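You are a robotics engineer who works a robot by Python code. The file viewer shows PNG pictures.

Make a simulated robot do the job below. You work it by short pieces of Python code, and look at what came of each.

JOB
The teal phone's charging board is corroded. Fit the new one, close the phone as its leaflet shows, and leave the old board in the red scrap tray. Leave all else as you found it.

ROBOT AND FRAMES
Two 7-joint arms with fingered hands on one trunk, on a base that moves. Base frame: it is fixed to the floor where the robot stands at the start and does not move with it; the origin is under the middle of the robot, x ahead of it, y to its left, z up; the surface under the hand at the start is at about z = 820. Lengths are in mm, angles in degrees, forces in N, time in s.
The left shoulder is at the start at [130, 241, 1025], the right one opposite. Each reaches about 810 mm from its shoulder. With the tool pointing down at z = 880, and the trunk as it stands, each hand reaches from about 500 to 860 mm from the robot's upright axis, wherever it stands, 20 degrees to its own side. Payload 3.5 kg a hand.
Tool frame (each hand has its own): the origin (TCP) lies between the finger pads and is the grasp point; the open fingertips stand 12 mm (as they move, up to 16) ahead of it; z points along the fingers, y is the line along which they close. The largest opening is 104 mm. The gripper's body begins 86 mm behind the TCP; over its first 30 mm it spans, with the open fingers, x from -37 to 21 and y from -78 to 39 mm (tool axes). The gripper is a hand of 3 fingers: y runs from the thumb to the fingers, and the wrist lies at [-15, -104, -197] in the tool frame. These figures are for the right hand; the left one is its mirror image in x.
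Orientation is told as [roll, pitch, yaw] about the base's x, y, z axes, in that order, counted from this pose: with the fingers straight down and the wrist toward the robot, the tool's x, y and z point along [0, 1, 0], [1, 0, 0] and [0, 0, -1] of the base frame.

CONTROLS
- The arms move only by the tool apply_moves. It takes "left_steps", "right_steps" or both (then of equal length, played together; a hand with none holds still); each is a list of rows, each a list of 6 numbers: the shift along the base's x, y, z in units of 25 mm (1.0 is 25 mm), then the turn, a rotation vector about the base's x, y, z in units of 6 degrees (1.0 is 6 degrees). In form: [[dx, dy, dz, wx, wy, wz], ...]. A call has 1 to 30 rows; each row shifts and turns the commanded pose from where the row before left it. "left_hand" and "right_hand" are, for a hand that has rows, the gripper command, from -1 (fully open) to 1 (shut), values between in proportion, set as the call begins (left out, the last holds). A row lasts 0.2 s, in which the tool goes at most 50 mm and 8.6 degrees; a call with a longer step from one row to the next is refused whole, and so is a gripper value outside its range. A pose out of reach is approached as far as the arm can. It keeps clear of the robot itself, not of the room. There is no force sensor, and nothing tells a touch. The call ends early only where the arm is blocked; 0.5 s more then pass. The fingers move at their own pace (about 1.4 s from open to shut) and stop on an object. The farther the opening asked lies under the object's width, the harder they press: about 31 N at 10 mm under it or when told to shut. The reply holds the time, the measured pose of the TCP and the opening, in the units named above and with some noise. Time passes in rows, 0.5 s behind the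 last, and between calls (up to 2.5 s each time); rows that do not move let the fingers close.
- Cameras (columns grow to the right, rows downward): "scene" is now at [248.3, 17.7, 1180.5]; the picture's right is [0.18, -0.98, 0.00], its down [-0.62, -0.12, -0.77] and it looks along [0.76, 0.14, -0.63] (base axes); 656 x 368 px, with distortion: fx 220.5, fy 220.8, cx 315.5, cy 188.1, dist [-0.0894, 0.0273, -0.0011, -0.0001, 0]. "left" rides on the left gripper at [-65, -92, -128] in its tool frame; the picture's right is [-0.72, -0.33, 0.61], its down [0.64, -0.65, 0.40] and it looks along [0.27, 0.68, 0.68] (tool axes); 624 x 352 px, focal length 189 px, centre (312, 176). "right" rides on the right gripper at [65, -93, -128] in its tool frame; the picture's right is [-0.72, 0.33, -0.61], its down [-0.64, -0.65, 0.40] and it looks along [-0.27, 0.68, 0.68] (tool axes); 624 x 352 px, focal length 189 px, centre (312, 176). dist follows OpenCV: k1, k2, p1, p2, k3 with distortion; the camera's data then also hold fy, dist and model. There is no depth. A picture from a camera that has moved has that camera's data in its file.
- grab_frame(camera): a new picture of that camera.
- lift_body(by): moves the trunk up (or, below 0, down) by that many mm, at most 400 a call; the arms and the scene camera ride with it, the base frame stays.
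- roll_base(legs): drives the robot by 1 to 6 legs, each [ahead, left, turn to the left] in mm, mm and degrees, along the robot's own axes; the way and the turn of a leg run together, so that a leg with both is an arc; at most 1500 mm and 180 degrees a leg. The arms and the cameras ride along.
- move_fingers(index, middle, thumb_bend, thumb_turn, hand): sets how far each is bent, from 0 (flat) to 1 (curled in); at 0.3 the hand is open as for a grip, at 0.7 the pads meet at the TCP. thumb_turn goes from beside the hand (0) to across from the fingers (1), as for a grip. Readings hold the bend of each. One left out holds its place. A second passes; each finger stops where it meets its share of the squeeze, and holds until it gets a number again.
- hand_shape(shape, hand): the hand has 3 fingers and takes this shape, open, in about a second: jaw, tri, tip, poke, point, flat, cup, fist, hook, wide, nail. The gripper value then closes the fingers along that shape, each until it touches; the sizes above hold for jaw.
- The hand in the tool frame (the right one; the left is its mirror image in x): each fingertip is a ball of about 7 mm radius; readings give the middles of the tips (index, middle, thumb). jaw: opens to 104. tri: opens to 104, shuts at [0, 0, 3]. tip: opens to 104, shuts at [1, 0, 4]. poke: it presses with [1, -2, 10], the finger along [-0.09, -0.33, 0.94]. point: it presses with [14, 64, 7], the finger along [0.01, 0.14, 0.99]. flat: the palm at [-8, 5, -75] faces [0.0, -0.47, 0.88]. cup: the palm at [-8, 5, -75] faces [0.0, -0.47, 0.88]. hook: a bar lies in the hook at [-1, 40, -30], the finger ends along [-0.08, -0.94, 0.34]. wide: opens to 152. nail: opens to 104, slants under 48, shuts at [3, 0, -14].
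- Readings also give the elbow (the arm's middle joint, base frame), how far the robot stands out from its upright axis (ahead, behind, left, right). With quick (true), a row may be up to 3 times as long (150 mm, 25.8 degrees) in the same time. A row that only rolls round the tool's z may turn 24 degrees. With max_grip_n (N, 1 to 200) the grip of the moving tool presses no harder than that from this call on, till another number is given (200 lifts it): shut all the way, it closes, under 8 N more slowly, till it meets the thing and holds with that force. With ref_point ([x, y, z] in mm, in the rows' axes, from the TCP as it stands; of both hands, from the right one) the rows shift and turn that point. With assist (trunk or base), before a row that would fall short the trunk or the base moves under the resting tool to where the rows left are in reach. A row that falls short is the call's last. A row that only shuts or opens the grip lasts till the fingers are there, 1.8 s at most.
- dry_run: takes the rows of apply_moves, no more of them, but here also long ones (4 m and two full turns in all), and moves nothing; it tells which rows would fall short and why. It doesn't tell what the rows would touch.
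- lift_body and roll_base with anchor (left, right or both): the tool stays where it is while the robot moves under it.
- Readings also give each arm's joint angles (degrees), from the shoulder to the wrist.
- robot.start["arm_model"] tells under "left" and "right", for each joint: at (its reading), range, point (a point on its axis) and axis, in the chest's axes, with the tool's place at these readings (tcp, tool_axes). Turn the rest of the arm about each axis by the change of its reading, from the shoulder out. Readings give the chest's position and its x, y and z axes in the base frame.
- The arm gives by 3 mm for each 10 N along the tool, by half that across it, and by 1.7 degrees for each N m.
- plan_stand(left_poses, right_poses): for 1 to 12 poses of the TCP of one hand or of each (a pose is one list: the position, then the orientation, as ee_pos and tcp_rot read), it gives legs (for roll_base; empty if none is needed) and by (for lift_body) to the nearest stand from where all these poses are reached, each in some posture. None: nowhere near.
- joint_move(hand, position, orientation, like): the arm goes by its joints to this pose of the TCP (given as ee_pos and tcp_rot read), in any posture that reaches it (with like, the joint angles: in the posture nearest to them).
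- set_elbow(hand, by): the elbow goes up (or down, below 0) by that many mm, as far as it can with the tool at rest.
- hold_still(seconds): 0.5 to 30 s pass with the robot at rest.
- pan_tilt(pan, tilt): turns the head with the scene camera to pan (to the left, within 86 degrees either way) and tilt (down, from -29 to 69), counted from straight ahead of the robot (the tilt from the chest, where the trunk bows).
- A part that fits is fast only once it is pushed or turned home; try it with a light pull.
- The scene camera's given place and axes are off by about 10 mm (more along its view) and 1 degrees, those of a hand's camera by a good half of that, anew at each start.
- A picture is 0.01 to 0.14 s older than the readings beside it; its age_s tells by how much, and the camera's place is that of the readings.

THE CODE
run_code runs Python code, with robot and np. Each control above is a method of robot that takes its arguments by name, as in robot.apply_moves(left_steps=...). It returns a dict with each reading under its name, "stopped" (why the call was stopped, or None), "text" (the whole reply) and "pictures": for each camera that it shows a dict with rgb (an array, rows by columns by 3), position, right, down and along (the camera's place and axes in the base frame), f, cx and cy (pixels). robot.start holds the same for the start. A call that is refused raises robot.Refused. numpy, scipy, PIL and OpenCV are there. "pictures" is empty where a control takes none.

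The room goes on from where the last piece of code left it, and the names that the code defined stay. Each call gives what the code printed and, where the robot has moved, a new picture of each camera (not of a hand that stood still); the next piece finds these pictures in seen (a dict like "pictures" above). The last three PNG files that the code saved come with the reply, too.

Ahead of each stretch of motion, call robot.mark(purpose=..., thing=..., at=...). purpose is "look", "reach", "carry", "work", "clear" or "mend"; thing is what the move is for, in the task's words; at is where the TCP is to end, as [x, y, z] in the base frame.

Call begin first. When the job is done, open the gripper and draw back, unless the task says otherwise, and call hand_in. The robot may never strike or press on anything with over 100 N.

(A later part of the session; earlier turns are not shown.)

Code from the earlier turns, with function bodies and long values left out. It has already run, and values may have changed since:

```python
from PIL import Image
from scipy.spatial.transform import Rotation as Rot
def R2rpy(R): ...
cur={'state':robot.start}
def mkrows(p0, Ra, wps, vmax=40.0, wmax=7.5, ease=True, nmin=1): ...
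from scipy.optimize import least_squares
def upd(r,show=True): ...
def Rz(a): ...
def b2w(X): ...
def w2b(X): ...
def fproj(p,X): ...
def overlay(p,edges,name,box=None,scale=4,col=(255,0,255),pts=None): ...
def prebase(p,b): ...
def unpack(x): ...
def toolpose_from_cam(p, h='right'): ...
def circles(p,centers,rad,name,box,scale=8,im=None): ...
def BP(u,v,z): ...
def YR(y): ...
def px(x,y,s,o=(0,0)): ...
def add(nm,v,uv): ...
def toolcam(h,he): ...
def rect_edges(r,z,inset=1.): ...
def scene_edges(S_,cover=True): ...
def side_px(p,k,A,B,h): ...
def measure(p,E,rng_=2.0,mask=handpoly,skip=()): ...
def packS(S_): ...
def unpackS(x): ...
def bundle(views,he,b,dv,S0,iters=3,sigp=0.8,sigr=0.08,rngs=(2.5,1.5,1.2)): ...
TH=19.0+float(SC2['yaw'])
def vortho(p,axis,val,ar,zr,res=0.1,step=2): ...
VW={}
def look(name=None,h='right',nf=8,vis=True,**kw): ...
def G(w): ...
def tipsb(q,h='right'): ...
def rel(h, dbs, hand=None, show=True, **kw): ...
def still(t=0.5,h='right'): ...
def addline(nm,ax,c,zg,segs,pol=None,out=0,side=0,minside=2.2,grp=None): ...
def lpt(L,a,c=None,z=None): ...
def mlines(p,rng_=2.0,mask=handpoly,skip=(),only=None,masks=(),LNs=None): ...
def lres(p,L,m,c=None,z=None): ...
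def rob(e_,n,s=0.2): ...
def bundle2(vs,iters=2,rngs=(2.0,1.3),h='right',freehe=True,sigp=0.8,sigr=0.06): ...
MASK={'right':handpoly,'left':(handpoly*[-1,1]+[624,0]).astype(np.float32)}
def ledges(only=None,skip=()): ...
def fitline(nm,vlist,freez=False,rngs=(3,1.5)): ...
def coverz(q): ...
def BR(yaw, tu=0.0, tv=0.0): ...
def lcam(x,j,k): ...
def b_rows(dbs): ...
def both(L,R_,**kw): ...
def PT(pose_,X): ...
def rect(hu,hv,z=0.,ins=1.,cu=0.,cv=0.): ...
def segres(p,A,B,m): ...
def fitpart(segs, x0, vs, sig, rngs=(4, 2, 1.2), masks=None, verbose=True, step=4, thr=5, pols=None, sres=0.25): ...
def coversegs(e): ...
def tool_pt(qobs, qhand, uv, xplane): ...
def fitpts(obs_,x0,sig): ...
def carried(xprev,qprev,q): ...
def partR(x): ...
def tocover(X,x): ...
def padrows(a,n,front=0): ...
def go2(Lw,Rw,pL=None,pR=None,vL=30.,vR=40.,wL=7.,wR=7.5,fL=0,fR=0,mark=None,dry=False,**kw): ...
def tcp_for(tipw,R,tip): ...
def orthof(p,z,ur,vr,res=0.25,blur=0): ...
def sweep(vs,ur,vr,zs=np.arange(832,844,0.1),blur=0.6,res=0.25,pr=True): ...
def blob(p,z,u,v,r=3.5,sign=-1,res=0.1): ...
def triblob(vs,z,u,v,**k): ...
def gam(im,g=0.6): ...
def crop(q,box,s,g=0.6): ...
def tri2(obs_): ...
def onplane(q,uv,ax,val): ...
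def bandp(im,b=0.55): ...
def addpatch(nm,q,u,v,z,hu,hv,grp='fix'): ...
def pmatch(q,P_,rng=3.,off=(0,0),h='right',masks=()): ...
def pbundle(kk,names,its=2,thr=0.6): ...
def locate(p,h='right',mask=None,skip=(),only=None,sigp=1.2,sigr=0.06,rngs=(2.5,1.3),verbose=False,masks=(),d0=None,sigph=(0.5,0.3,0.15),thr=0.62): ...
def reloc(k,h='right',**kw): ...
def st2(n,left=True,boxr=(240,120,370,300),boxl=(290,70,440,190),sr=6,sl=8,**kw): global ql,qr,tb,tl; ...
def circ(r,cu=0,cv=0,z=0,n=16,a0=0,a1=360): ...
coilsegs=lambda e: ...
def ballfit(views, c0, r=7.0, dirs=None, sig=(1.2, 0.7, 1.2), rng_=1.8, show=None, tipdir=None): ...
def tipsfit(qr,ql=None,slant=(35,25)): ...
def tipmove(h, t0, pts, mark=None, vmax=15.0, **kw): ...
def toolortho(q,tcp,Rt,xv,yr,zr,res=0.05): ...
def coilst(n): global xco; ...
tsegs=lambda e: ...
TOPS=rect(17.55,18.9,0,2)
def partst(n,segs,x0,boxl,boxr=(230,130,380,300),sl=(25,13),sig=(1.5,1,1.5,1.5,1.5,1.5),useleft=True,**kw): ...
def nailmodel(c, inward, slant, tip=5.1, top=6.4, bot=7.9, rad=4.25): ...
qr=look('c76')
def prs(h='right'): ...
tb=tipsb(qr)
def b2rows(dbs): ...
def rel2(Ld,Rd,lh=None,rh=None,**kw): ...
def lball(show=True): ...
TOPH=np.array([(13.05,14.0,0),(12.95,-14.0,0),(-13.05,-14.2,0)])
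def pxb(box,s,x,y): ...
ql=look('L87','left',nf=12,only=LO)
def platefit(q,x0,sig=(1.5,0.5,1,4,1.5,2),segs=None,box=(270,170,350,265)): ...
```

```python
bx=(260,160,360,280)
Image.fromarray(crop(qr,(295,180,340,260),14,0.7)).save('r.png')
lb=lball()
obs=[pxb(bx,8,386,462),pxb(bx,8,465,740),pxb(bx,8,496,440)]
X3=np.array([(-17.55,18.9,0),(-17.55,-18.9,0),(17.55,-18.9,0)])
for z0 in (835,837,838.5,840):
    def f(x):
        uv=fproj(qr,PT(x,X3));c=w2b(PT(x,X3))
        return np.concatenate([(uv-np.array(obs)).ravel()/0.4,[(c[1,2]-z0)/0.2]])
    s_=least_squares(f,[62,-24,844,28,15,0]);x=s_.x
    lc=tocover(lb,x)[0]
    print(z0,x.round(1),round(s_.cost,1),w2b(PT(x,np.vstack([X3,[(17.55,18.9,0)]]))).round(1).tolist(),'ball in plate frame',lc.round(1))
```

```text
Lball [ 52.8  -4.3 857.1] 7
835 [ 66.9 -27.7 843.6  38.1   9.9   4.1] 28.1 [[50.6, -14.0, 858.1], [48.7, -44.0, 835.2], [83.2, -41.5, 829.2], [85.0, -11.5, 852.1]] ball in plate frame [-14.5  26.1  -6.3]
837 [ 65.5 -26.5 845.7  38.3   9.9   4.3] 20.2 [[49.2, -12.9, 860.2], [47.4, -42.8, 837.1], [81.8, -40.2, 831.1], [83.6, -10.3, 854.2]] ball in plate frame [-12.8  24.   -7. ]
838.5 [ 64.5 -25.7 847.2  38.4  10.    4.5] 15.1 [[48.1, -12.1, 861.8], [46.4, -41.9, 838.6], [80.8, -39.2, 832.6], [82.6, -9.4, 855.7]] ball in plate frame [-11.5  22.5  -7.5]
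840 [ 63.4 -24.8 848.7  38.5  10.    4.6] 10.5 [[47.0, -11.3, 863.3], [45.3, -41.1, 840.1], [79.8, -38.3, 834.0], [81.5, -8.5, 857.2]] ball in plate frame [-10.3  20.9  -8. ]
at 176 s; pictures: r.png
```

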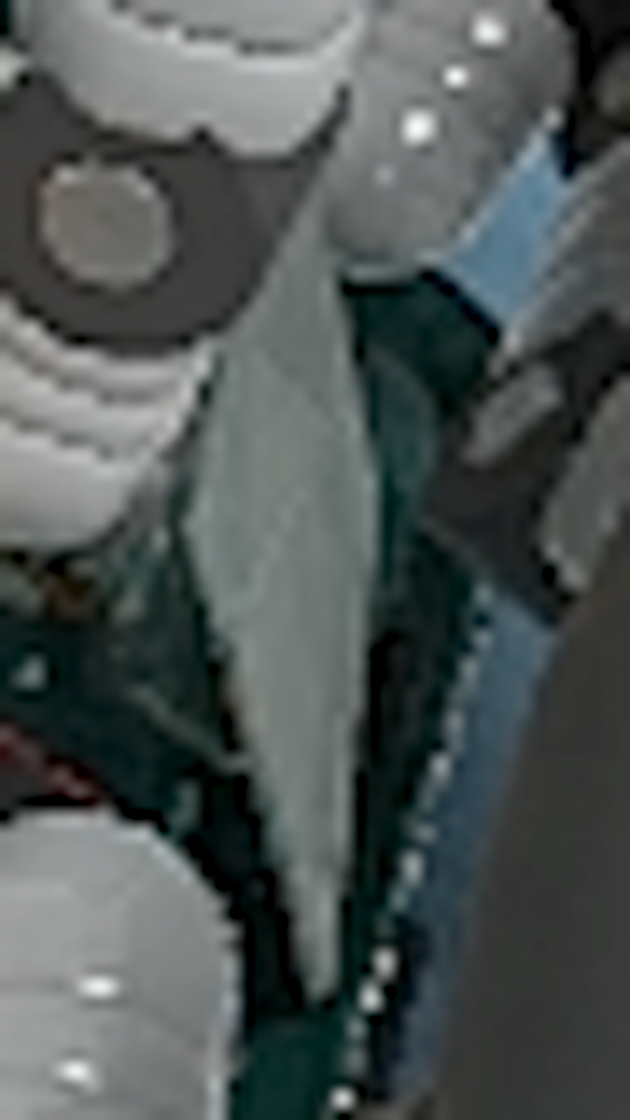

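```python
x5,W_=fitpart(TOPS[:3],np.array([64,-25.3,848,38.4,10,4.5]),[qr,ql],(1.2,1,1.2,4,4,4),masks=[MASK['right'],MASK['left']],rngs=(1.5,1.2),verbose=True)
Wall=[tuple(PT(x5,np.array(s))) for s in TOPS]
Image.fromarray(gam(overlay(qr,Wall,None,(295,180,340,260),14),0.7)).save('r.png')
Image.fromarray(gam(overlay(ql,Wall,None,(280,130,350,190),14),0.7)).save('l.png')
print(w2b(PT(x5,np.vstack([X3,[(17.55,18.9,0)]]))).round(1).tolist(),tocover(lb,x5))
print(w2b(PT(x5,np.array([(-24.5,5.5,-0.6),(24.5,5.5,-0.6)]))))
```

```text
fit [ 64.81 -25.35 847.45  40.76   7.56   5.33] sd [0.29 0.8  0.67 1.01 1.76 2.5 ]
    {0: (0.06, 3), 1: (0.02, 5)}
    {0: (-0.01, 1), 2: (-0.16, 1)}
[[47.8, -12.6, 862.0], [47.2, -41.4, 837.5], [81.8, -38.1, 832.9], [82.4, -9.3, 857.4]] [[-11.17  22.15  -8.19]]
[[ 40.62 -23.03 853.78]
 [ 88.98 -18.52 847.33]]
at 176 s; pictures: r.png, l.png
```

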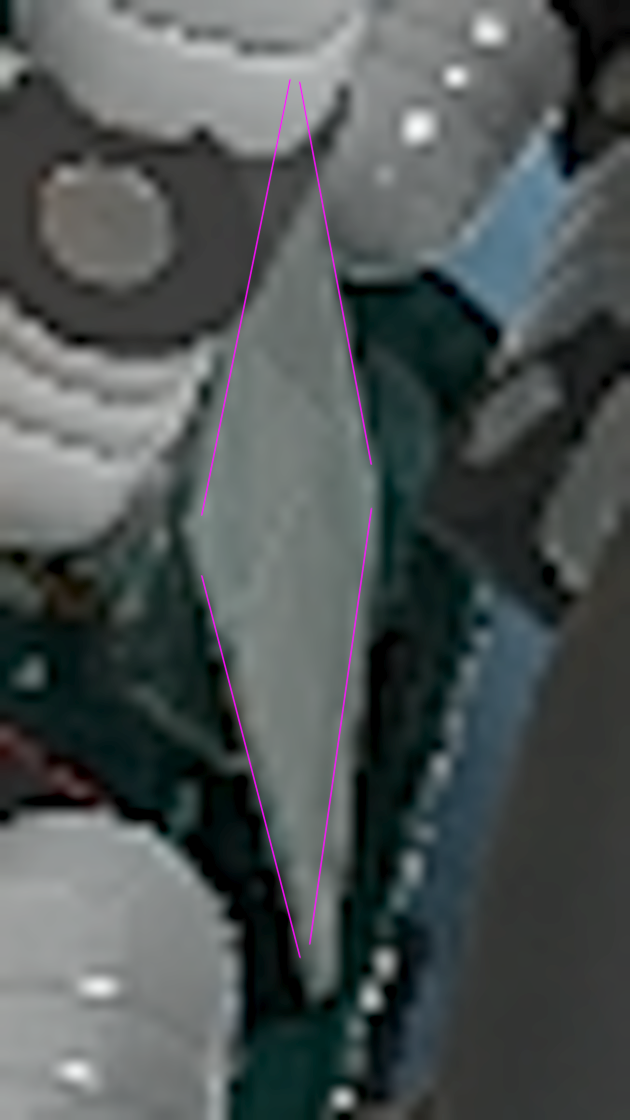

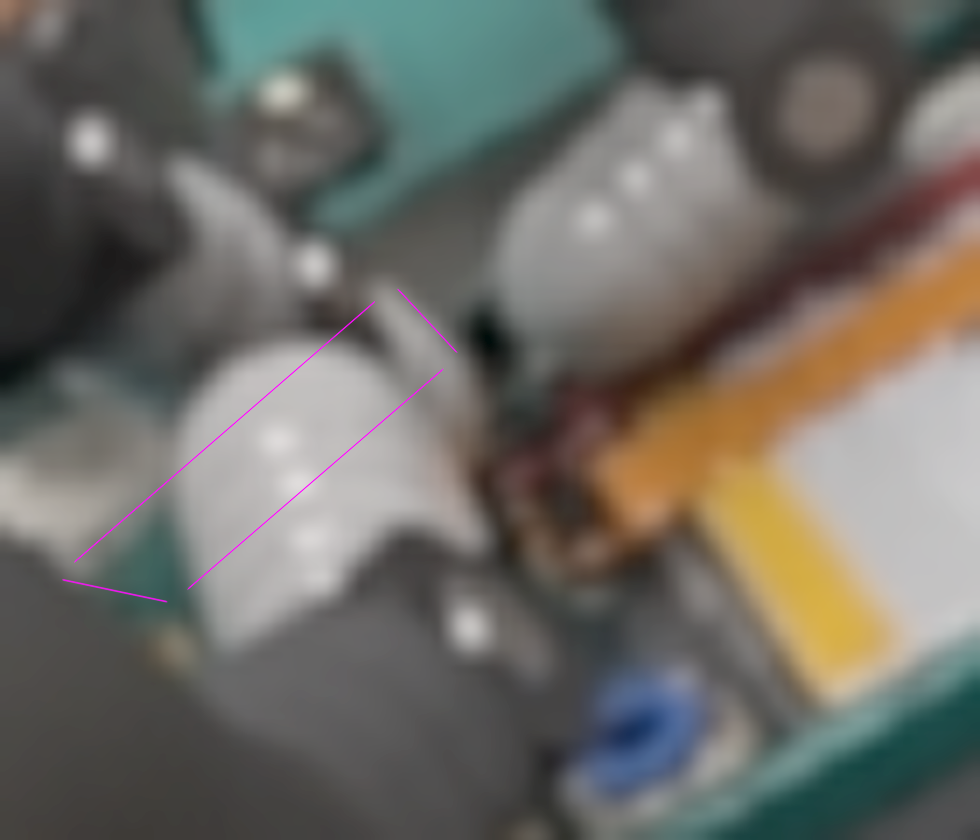

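```python
X,res=tri2([(VW['c79'],pxb((280,160),9,462,452)),(VW['L79'],pxb((290,130),8,212,172))]);print(X,res)
q=VW['c79'];MJ=q['Rt'].T@(b2w(X)-q['tcp']);print('middle joint cap in tool',MJ)
def tipsR(w):
    g=(w+14.5)/2;return np.array([(1.5,g-0.3,-13.6),(1.6,-g-0.2,-14.9)])
def pose_for(ib,tb_,roll,tips):
    # tool pose (base frame) putting index/thumb balls along ib-tb_, rolled about the pinch line
    y=np.array(ib,float)-tb_;y/=np.linalg.norm(y);d=tips[0]-tips[1];d=d/np.linalg.norm(d)
    z=np.array([0,0,-1.]);z-=y*(z@y);z/=np.linalg.norm(z);z=Rot.from_rotvec(y*np.radians(roll)).apply(z);x=np.cross(y,z)
    R0=np.stack([x,y,z],1);Rc=Rot.align_vectors([[0,1,0]],[d])[0].as_matrix();R=R0@Rc
    p=(np.array(ib)+tb_)/2-R@tips.mean(0);return b2w(p),Rz(TH)@R
for roll in (0,12,20):
    p,R=pose_for((90,-18.3,848.3),(39,-24,853.6),roll,tipsR(37));print(roll,w2b(p),R2rpy(Rz(-TH)@R),w2b(p+R@MJ),w2b(p+R@(MJ-[14,0,0])))
```

```text
[ 62.86 -19.34 862.08] [0.03, 0.03]
middle joint cap in tool [ -2.32   1.76 -31.5 ]
0 [ 63.82 -22.78 836.72] [0.01 4.45 6.49] [ 68.26 -24.62 867.99] [ 69.84 -38.53 867.99]
12 [ 63.49 -19.81 836.71] [11.98  4.46  6.18] [ 68.53 -28.12 866.82] [ 69.78 -41.76 863.92]
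20 [ 63.31 -17.85 837.05] [19.96  4.5   5.99] [ 68.65 -30.29 865.64] [ 69.65 -43.42 860.87]
at 176 s; pictures: none, as the robot has not moved
```

```python
def gov(h,p,R,q=None,via=(),**kw):
    # move by the vision-measured difference (bench truth) to pose p,R
    q=q or cur[h+'_look'];rows=mkrows(q['tcp'],q['Rt'],list(via)+[(p,R)],kw.pop('vmax',12.),kw.pop('wmax',7.))
    a={h+'_steps':rows}
    if 'hand' in kw: a[h+'_hand']=kw.pop('hand')
    d=robot.dry_run(**{h+'_steps':rows})
    if 'every row is in reach' not in d['text']: print('DRY',d['text']);return None
    mk=kw.pop('mark',None)
    if mk: robot.mark(purpose=mk[0],thing=mk[1],at=[float(x) for x in p])
    r=upd(robot.apply_moves(**a,**kw),False)
    if r['stopped']: print('STOPPED',r['stopped'])
    prs(h);return r
p,R=pose_for((90.8,-18.2,848.7),(37.6,-24.0,854.1),20,tipsR(39))
r=gov('right',p,R,qr,hand=G(39),mark=('reach','top plate'))
st2(91,boxr=(250,150,370,290),sr=7,boxl=(270,110,400,220));bl=tipsfit(qr,None,(28,17));print(bl.round(1))
x5,W_=fitpart(TOPS,x5,[qr,VW['c90']],(1.2,1,1.2,4,4,4),masks=[MASK['right'],MASK['right']],rngs=(2.5,1.5,1.2),verbose=True)
print(tocover(bl,x5).round(1),tocover(tb[[0,2]],x5).round(1))
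Image.fromarray(gam(overlay(qr,W_,None,(270,165,360,265),10),0.7)).save('a.png')
```

```text
t 177.4 [ 64.44 -16.57 838.  ] [20.1, 4.2, 25.3] w 40.2 [[1.4, 27.1, -13.6], [-8.8, -3.2, -47.4], [1.1, -27.3, -15.4]] [0.65, 0.93, 0.44, 1.0]
   lines 63 patches ['tph_fr', 'tph_fl', 'blue', 'dark'] ph [-0.21 -0.02 -0.02] sd [0.24 0.18 0.12]
look c91 tcp(b) [ 64.2  -16.93 838.72] rpy [19.71  4.21  5.83] | cam [ 65.69 -15.89 839.71] | read [ 64.44 -16.57 838.  ] d [-1.04 -1.24 -0.95 -0.08  0.01 -0.03]
R tips [[92.4, -17.3, 850.0], [38.6, -23.7, 855.6]] w 40.2 [0.65, 0.93, 0.44, 1.0]
   lines 107 patches ['lab', 'scrNL', 'tph_nr', 'holeL', 'holeM'] ph [ 0.38 -0.53  0.12] sd [0.26 0.18 0.35]
look L91 tcp(b) [ 67.71  55.88 841.74] rpy [-14.95 -11.81 -89.99] | cam [ 67.65  57.12 840.31] | read [ 67.75  56.31 839.6 ] d [ 0.19 -1.39  1.49  0.06 -0.03  0.12]
L tip [ 54.1  -4.6 857.9] [-14.0, 62.5, 0.2]
[[ 92.2 -18.  850. ]
 [ 38.6 -23.7 855.7]]
fit [ 65.78 -25.26 846.89  41.02   8.75   1.15] sd [0.25 0.19 0.25 0.65 0.74 0.64]
    {0: (0.03, 3), 1: (0.17, 5), 3: (-0.09, 7)}
    {0: (0.27, 4), 1: (-0.33, 4), 3: (0.2, 4)}
[[ 25.8   9.7   0.9]
 [-28.2   4.6   2.1]] [[ 26.   10.2   0.5]
 [-28.1   4.5   2. ]]
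at 178 s; pictures: scene, right, r.png, l.png, a.png
```

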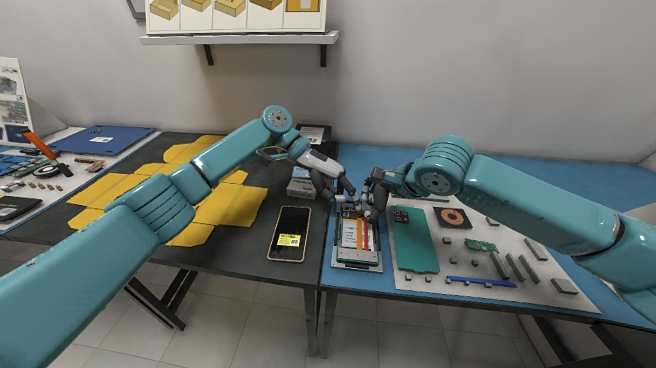

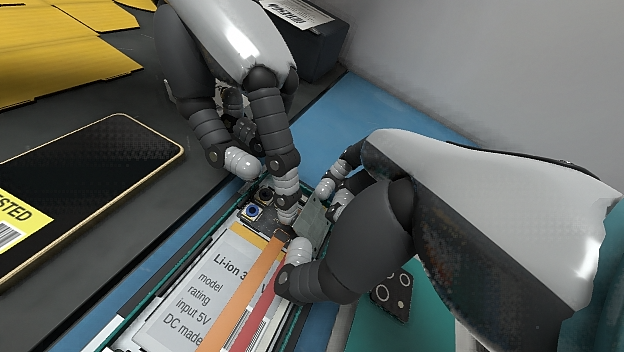

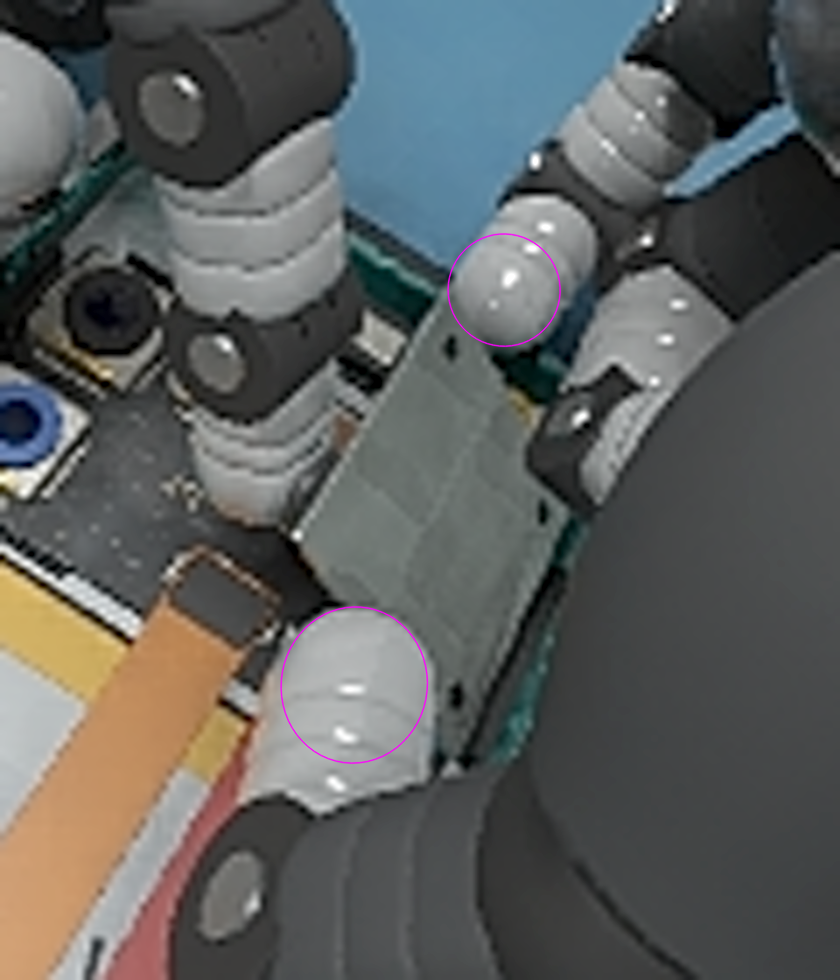

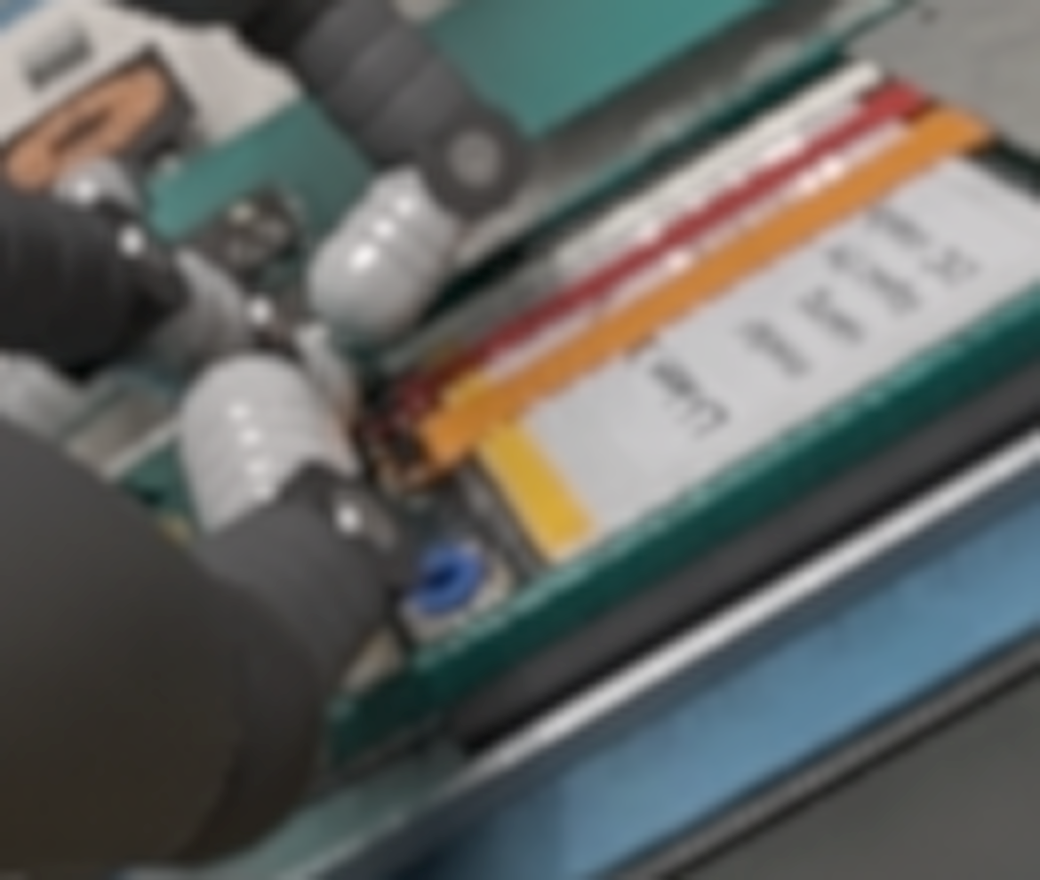

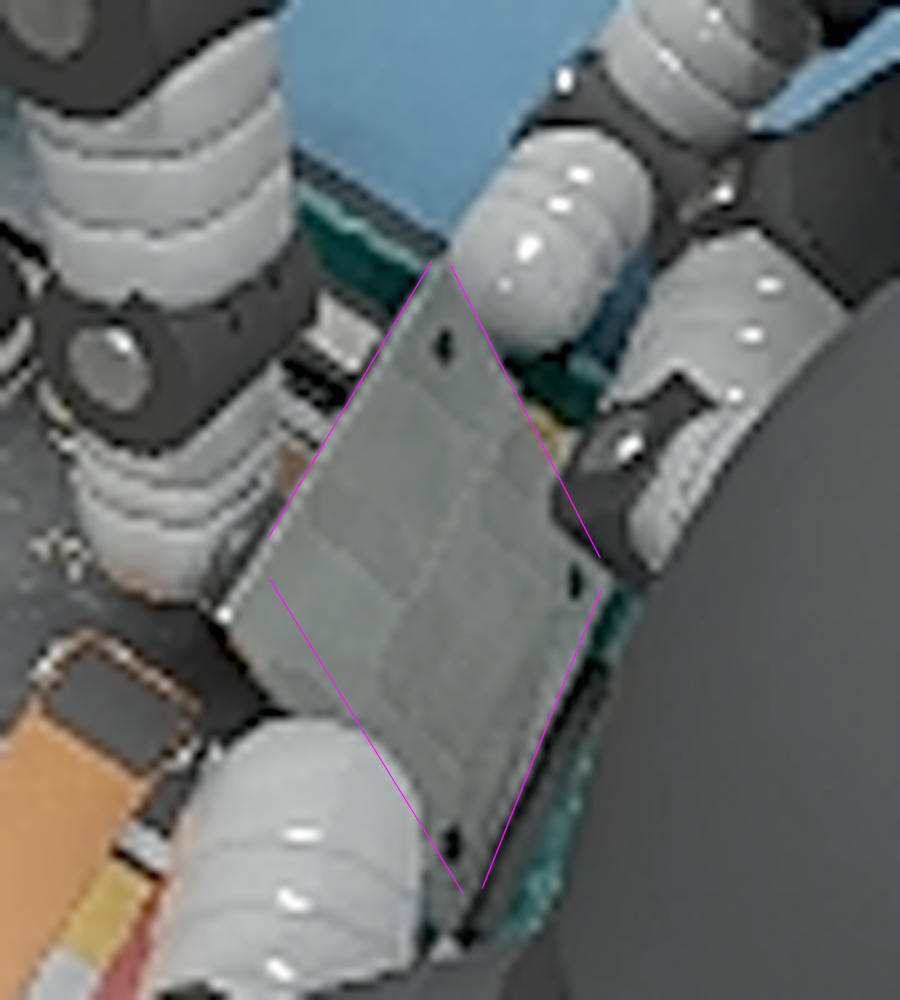

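```python
b_=(270,165)
ob=[(qr,(-17.55,18.9,0),pxb(b_,10,224,614)),(qr,(17.55,-18.9,0),pxb(b_,10,613,582)),(qr,(17.55,18.9,0),pxb(b_,10,446,256)),(qr,(-17.55,-18.9,0),pxb(b_,10,462,937)),
    (qr,TOPH[0],pxb(b_,10,443,347)),(qr,TOPH[1],pxb(b_,10,575,582)),(qr,TOPH[2],pxb(b_,10,451,843))]
xa=fitpts(ob,x5,(5,5,5,15,15,15))
xb=fitpts(ob+[(VW['c90'],X3[i],obs[i]) for i in range(3)],x5,(5,5,5,15,15,15))
for x in (xa,xb):
    x6,W_=fitpart(TOPS,x,[qr],(1,1,1,3,3,3),masks=[MASK['right']],rngs=(1.5,1.2),verbose=True)
    print(tocover(bl,x).round(1).tolist(),tocover(bl,x6).round(1).tolist(),tocover(lb,x6).round(1),w2b(PT(x6,X3)).round(1).tolist())
Image.fromarray(gam(overlay(qr,W_,None,(270,165,360,265),10),0.7)).save('a.png')
Image.fromarray(gam(overlay(VW['c90'],W_,None,(270,165,360,265),10),0.7)).save('b.png')
Image.fromarray(gam(overlay(ql,W_,None,(280,130,350,190),14),0.7)).save('l.png')
```

```text
pts [ 62.65 -25.54 848.47  42.05   2.48   0.3 ] 0.5829300623760284
pts [ 62.41 -25.22 849.87  41.05   5.84   1.41] 1.8397885099890927
fit [ 62.46 -24.79 848.84  43.55  -0.51   0.07] sd [0.53 0.39 0.83 1.64 0.92 0.62]
    {0: (-0.01, 3), 1: (0.12, 5), 3: (-0.01, 8)}
[[29.5, 7.3, -2.9], [-24.3, 5.6, 3.3]] [[29.8, 5.5, -4.0], [-23.8, 5.7, 4.4]] [[-9.5 20.6 -8.1]] [[44.8, -11.1, 861.7], [45.0, -38.5, 835.7], [80.1, -38.5, 836.0]]
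fit [ 62.53 -25.21 850.06  41.44   4.59   0.5 ] sd [0.52 0.3  0.84 1.3  0.91 0.54]
    {0: (-0.02, 1), 1: (0.06, 5), 3: (-0.01, 8)}
[[29.8, 6.9, -1.9], [-24.2, 3.8, 1.2]] [[29.7, 6.7, -2.9], [-24.3, 3.7, 1.7]] [[-10.1  19.9  -9.2]] [[45.9, -11.2, 863.9], [44.2, -39.5, 839.0], [79.1, -39.2, 836.2]]
at 178 s; pictures: a.png, b.png, l.png
```

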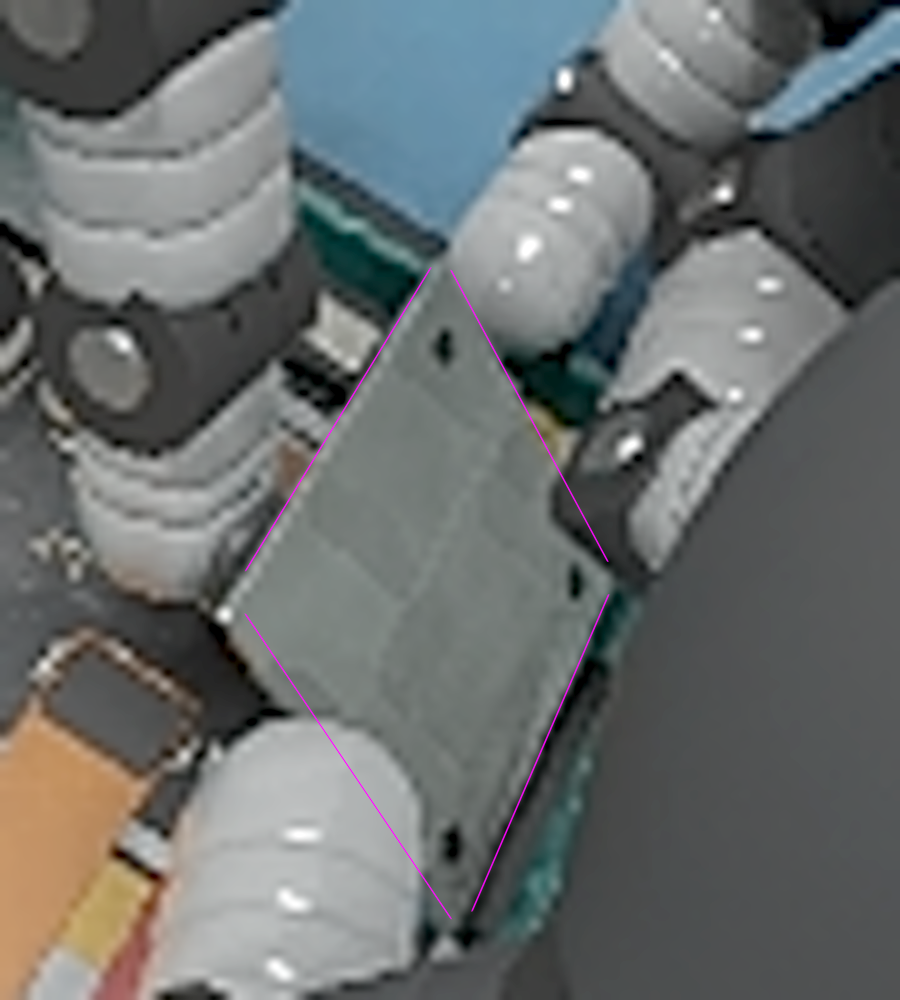

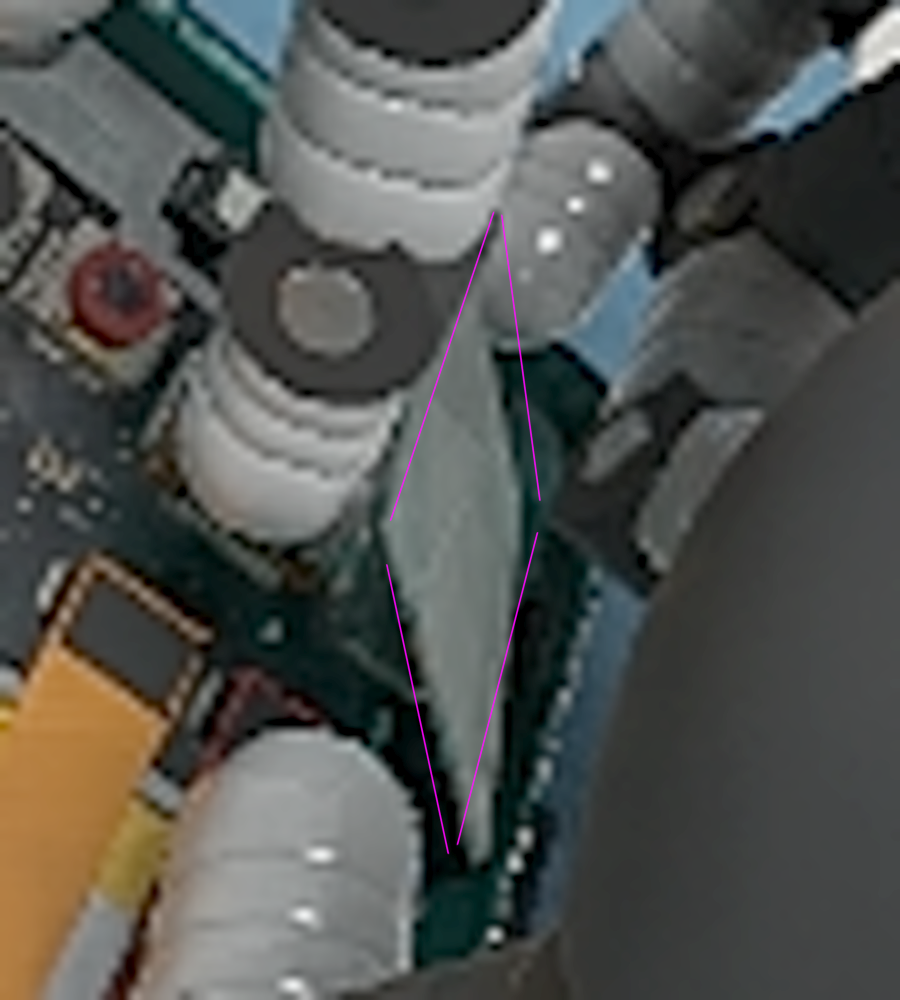

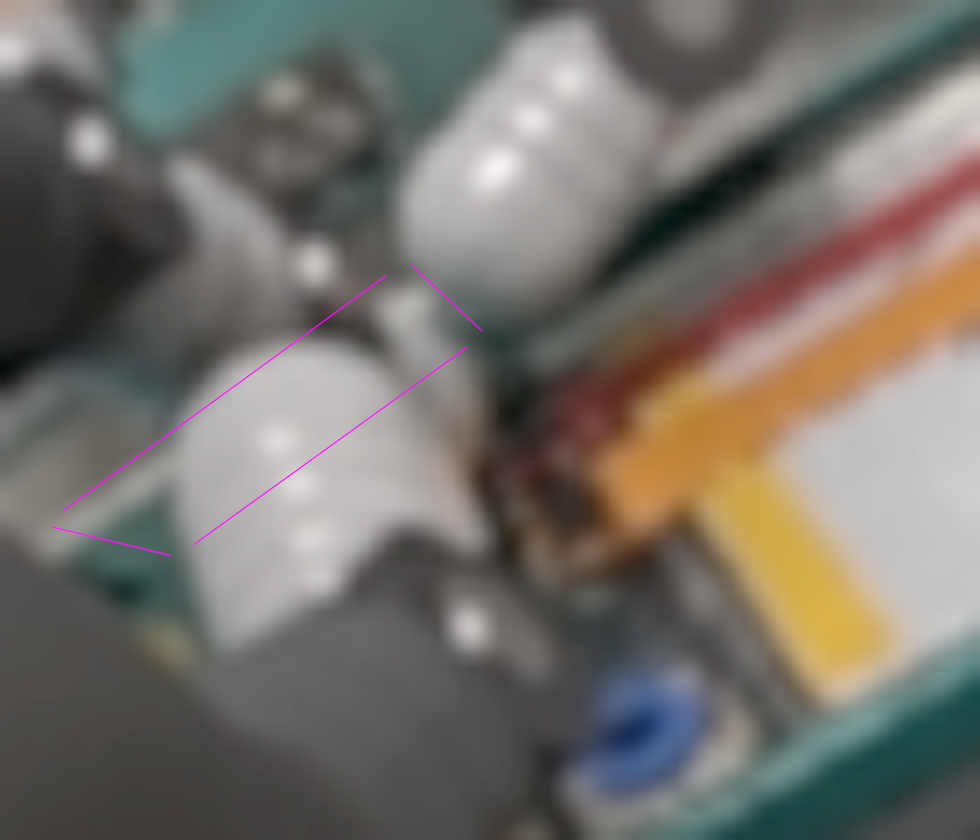

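```python
Wa=[tuple(PT(xa,np.array(s))) for s in TOPS]
im1=gam(overlay(VW['c90'],Wa,None,(295,180,340,260),12),0.7)
x7,W7=fitpart(TOPS[:3],xa,[VW['c90']],(0.3,0.3,0.3,3,3,3),masks=[MASK['right']],rngs=(2.5,1.5,1.2),verbose=True)
im2=gam(overlay(VW['c90'],W7,None,(295,180,340,260),12),0.7)
Image.fromarray(np.hstack([im1,im2])).save('b.png')
Image.fromarray(gam(overlay(qr,Wa,None,(270,165,360,265),10),0.7)).save('a.png')
print(VW['c90']['position'],qr['position'])
```

```text
fit [ 62.74 -25.63 848.58  40.59   8.07   5.32] sd [0.27 0.25 0.23 1.22 1.74 2.22]
    {0: (0.09, 2), 1: (0.01, 5)}
[617.65 197.31 957.61] [646.62 157.17 982.54]
at 178 s; pictures: b.png, a.png
```

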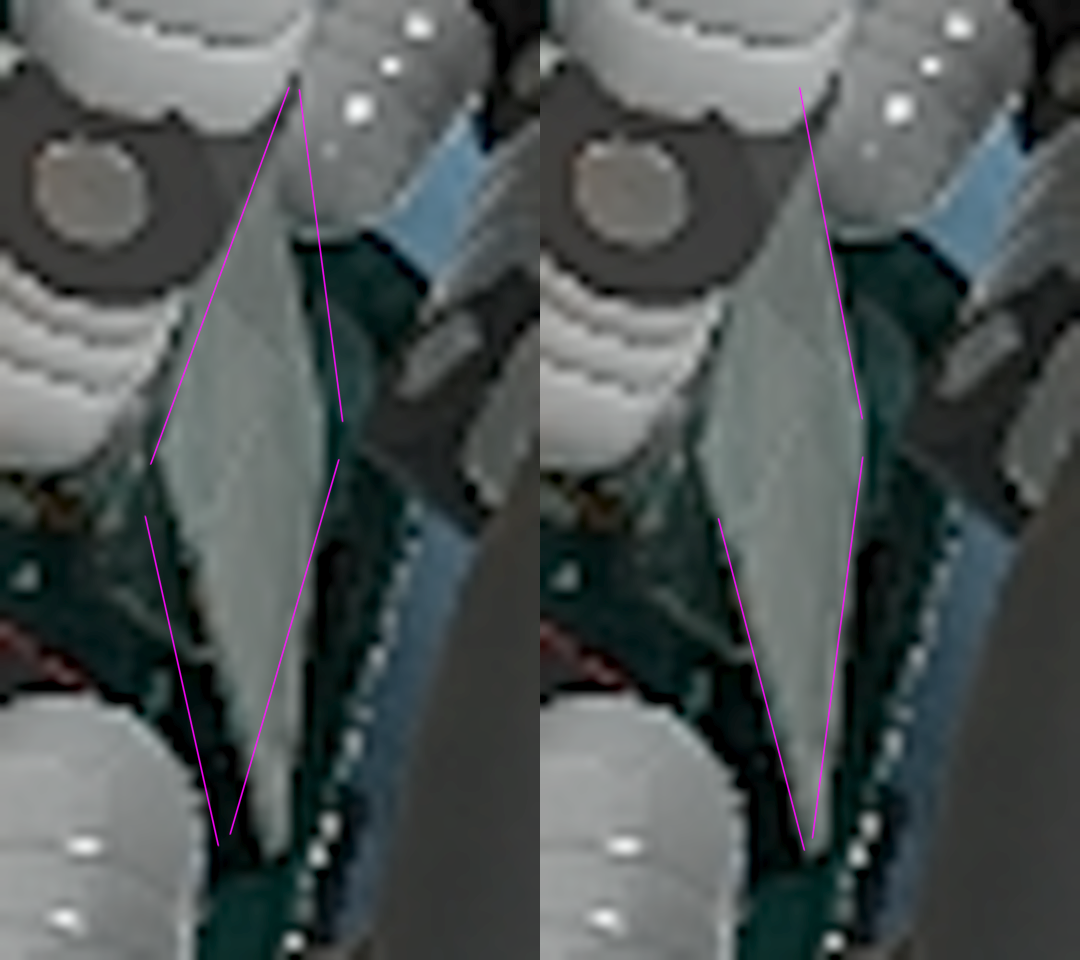

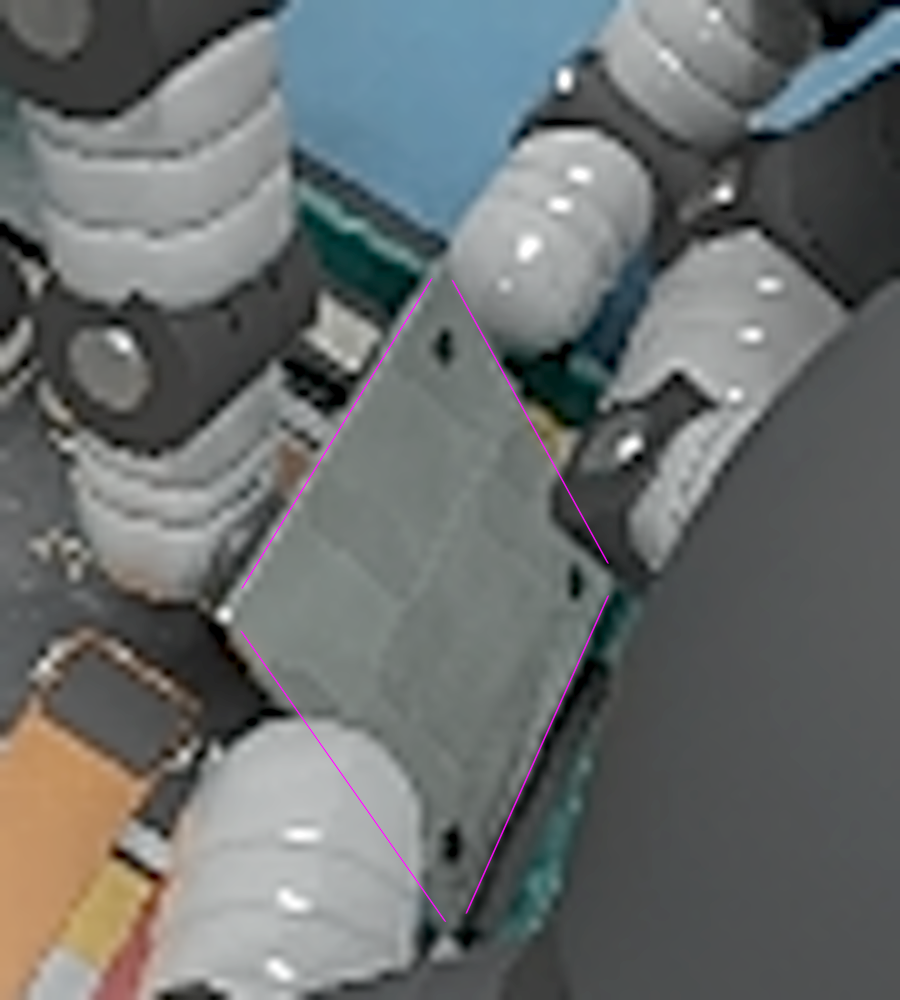

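```python
r=rel('right',[(-1.5,-0.1,-0.1),(-1.2,0.1,-0.7),(0,0,0),(0,0,0)])
r=still(0.8)
st2(92,left=False,boxr=(250,150,370,290),sr=7);bl=tipsfit(qr,None,(28,17));print(bl.round(1))
ims=[]
for x in (xa,x7):
    x6,W_=fitpart(TOPS,x,[qr],(1,1,1,3,3,3),masks=[MASK['right']],rngs=(2,1.5,1.2),verbose=True)
    print(tocover(bl,x6).round(1).tolist());ims.append(gam(overlay(qr,W_,None,(285,175,345,265),11),0.7))
Image.fromarray(np.hstack(ims)).save('a.png')
```

```text
t 178.4 stop None [ 62.73 -16.93 836.5 ] [19.9, 4.2, 25.1] w 40.2 [[1.4, 27.1, -13.6], [-8.8, -3.2, -47.4], [1.1, -27.3, -15.4]]
t 179.3 [ 62.76 -16.83 836.5 ] [19.9, 4.2, 25.1] w 40.2 [[1.4, 27.1, -13.6], [-8.8, -3.2, -47.4], [1.1, -27.3, -15.4]] [0.65, 0.93, 0.44, 1.0]
   lines 62 patches ['tph_fr', 'tph_fl', 'blue', 'dark', 'pcb'] ph [-0.03 -0.12 -0.01] sd [0.24 0.18 0.12]
look c92 tcp(b) [ 61.83 -17.01 837.76] rpy [19.67  4.26  5.89] | cam [ 62.14 -16.65 838.24] | read [ 62.76 -16.83 836.5 ] d [-0.17 -0.24 -0.46 -0.06  0.01 -0.05]
R tips [[90.0, -17.4, 849.0], [36.3, -23.8, 854.6]] w 40.2 [0.65, 0.93, 0.44, 1.0]
[[ 89.2 -17.4 848.4]
 [ 36.3 -23.9 854.8]]
fit [ 62.76 -25.14 848.91  42.15  -0.39   0.35] sd [0.53 0.45 0.83 1.97 0.93 0.6 ]
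    {0: (-0.02, 4), 1: (0.14, 4), 3: (-0.01, 8)}
[[26.4, 5.1, -5.6], [-26.4, 5.1, 3.6]]
fit [ 61.59 -25.77 847.85  39.05   6.47   1.44] sd [0.52 0.32 0.85 1.36 0.86 0.79]
    {0: (-0.02, 4), 1: (0.01, 5), 3: (0.02, 8)}
[[27.5, 8.2, -2.0], [-25.9, 4.5, 1.6]]
at 179 s; pictures: scene, r.png, a.png
```

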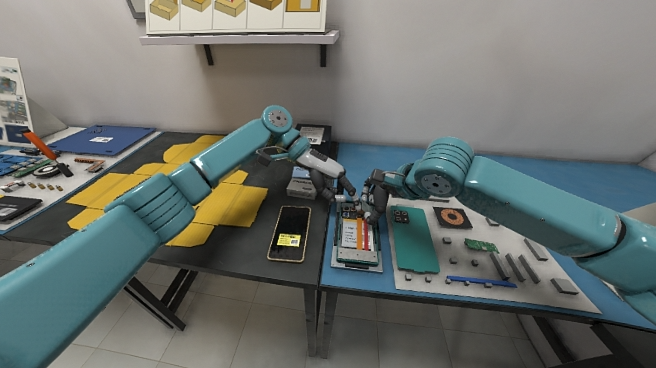

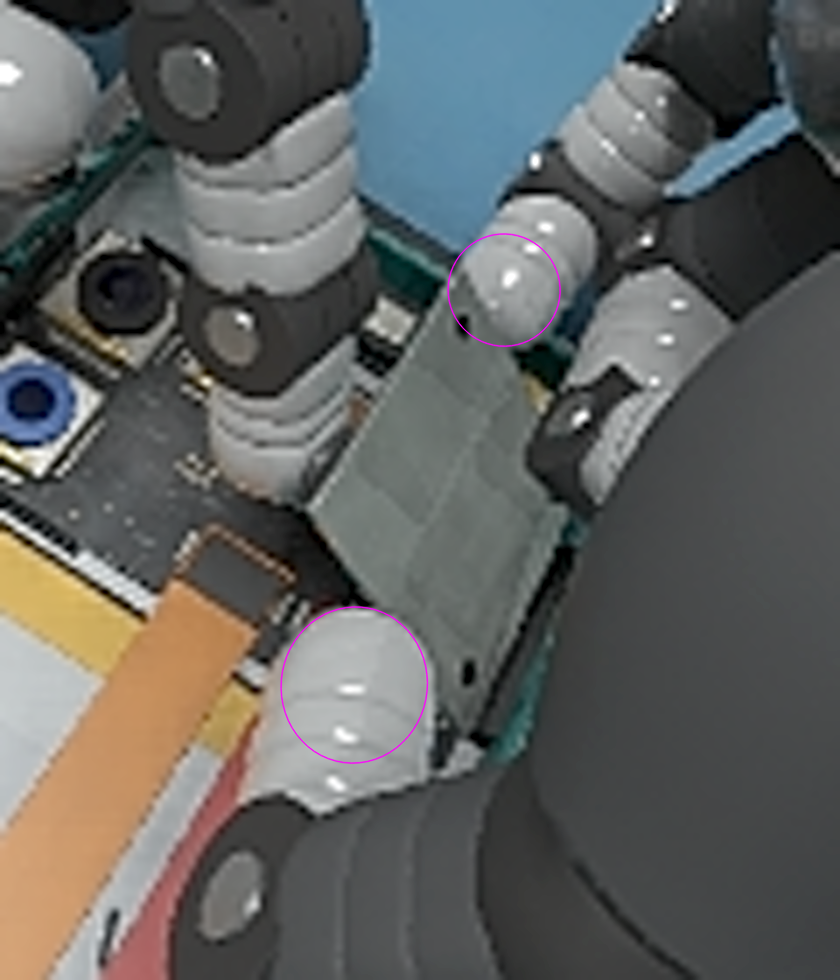

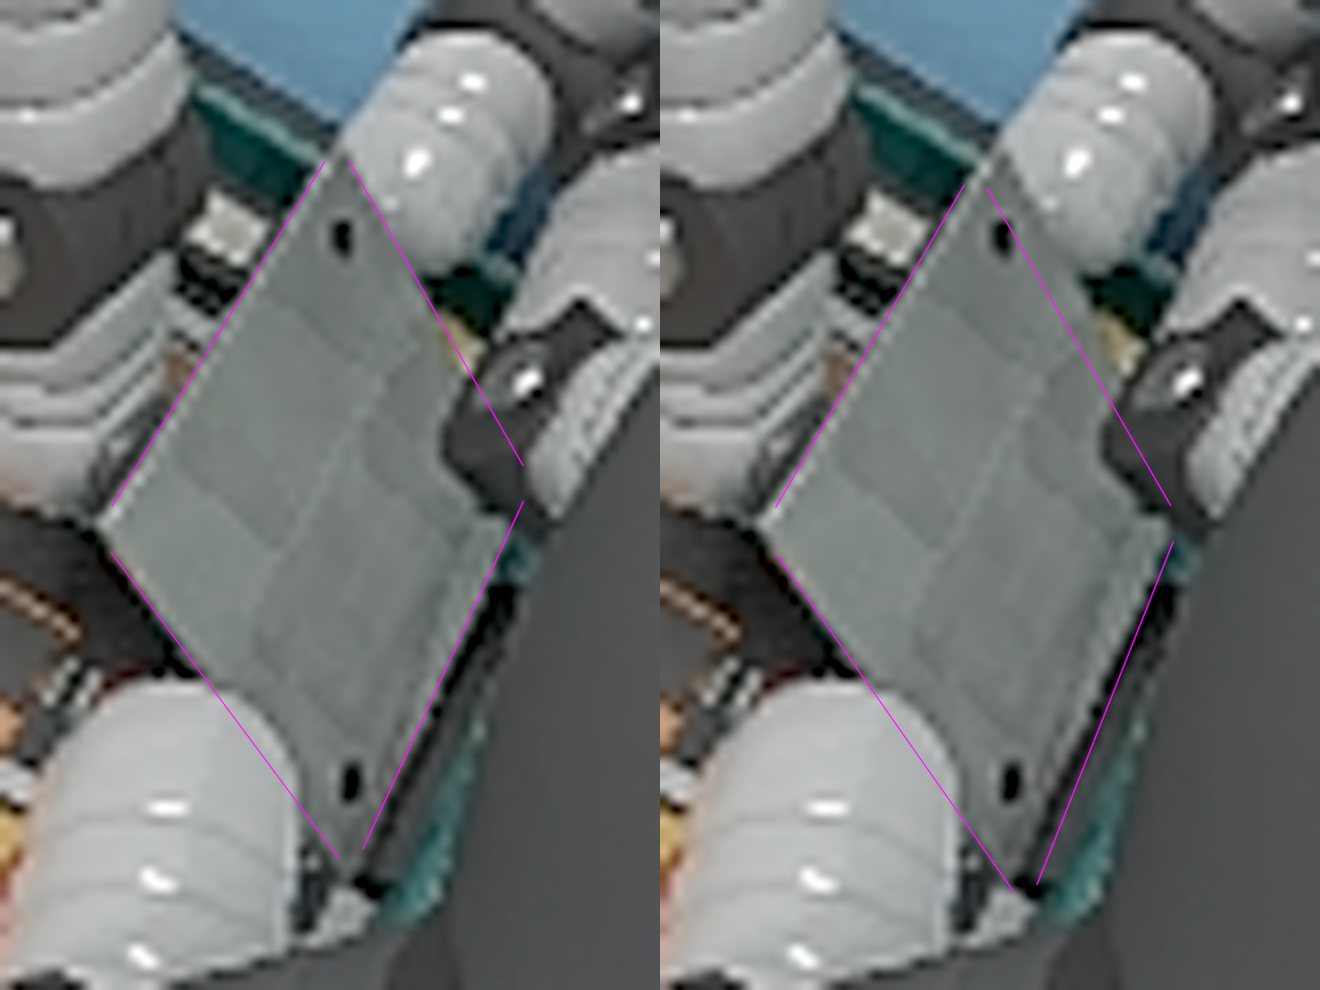

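```python
x6=np.array([62.76,-25.2,848.8,42.2,0.2,0.3])
tg=w2b(PT(x6,np.array([(27,0.8,-0.6),(-27,0.8,-0.6)])));print(tg)
tips_now=np.array([qr['Rt'].T@(b2w(b)-qr['tcp']) for b in (0.5*(bl+tb[[0,2]]))]);print(tips_now)
p,R=pose_for(tg[0],tg[1],21,tips_now)
r=gov('right',p,R,qr,wmax=4)
st2(93,left=False,boxr=(250,150,370,290),sr=7);bl=tipsfit(qr,None,(28,17));print(bl.round(1))
x6,W_=fitpart(TOPS,x6,[qr,VW['c92']],(1,1,1,3,3,3),masks=[MASK['right']]*2,rngs=(2,1.5,1.2),verbose=True)
print(tocover(bl,x6).round(1).tolist(),tocover(tb[[0,2]],x6).round(1).tolist());Image.fromarray(gam(overlay(qr,W_,None,(275,175,345,265),11),0.7)).save('a.png')
```

```text
[[ 89.75 -24.06 848.8 ]
 [ 35.76 -24.35 848.99]]
[[  1.3   26.69 -13.29]
 [  1.08 -27.3  -15.51]]
t 180.4 [ 63.38 -19.91 834.4 ] [21.1, -1.9, 18.5] w 40.3 [[1.4, 27.1, -13.6], [-8.8, -3.2, -47.4], [1.1, -27.3, -15.4]] [0.65, 0.93, 0.44, 1.0]
   lines 55 patches ['tph_fr', 'tph_fl', 'blue', 'dark', 'pcb'] ph [-0.24  0.01 -0.04] sd [0.23 0.16 0.11]
look c93 tcp(b) [ 62.77 -19.32 835.27] rpy [21.04 -1.9  -0.7 ] | cam [ 63.98 -17.41 834.64] | read [ 63.38 -19.91 834.4 ] d [-0.51 -1.93  0.67 -0.09  0.01 -0.04]
R tips [[89.4, -23.2, 849.4], [34.9, -23.5, 849.1]] w 40.3 [0.65, 0.93, 0.44, 1.0]
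[[ 89.1 -24.  849.3]
 [ 34.9 -23.6 849.4]]
fit [ 63.29 -23.63 848.02  48.43  -3.29   0.2 ] sd [0.54 0.27 0.74 1.01 0.79 0.44]
    {0: (-0.14, 5), 1: (-0.11, 6), 3: (-0.06, 8)}
    {0: (0.73, 4), 1: (0.25, 4), 3: (0.03, 8)}
[[25.8, -0.4, 0.2], [-28.3, 2.3, 1.9]] [[26.1, 0.1, -0.3], [-28.2, 2.2, 1.6]]
at 181 s; pictures: scene, right, r.png, a.png
```

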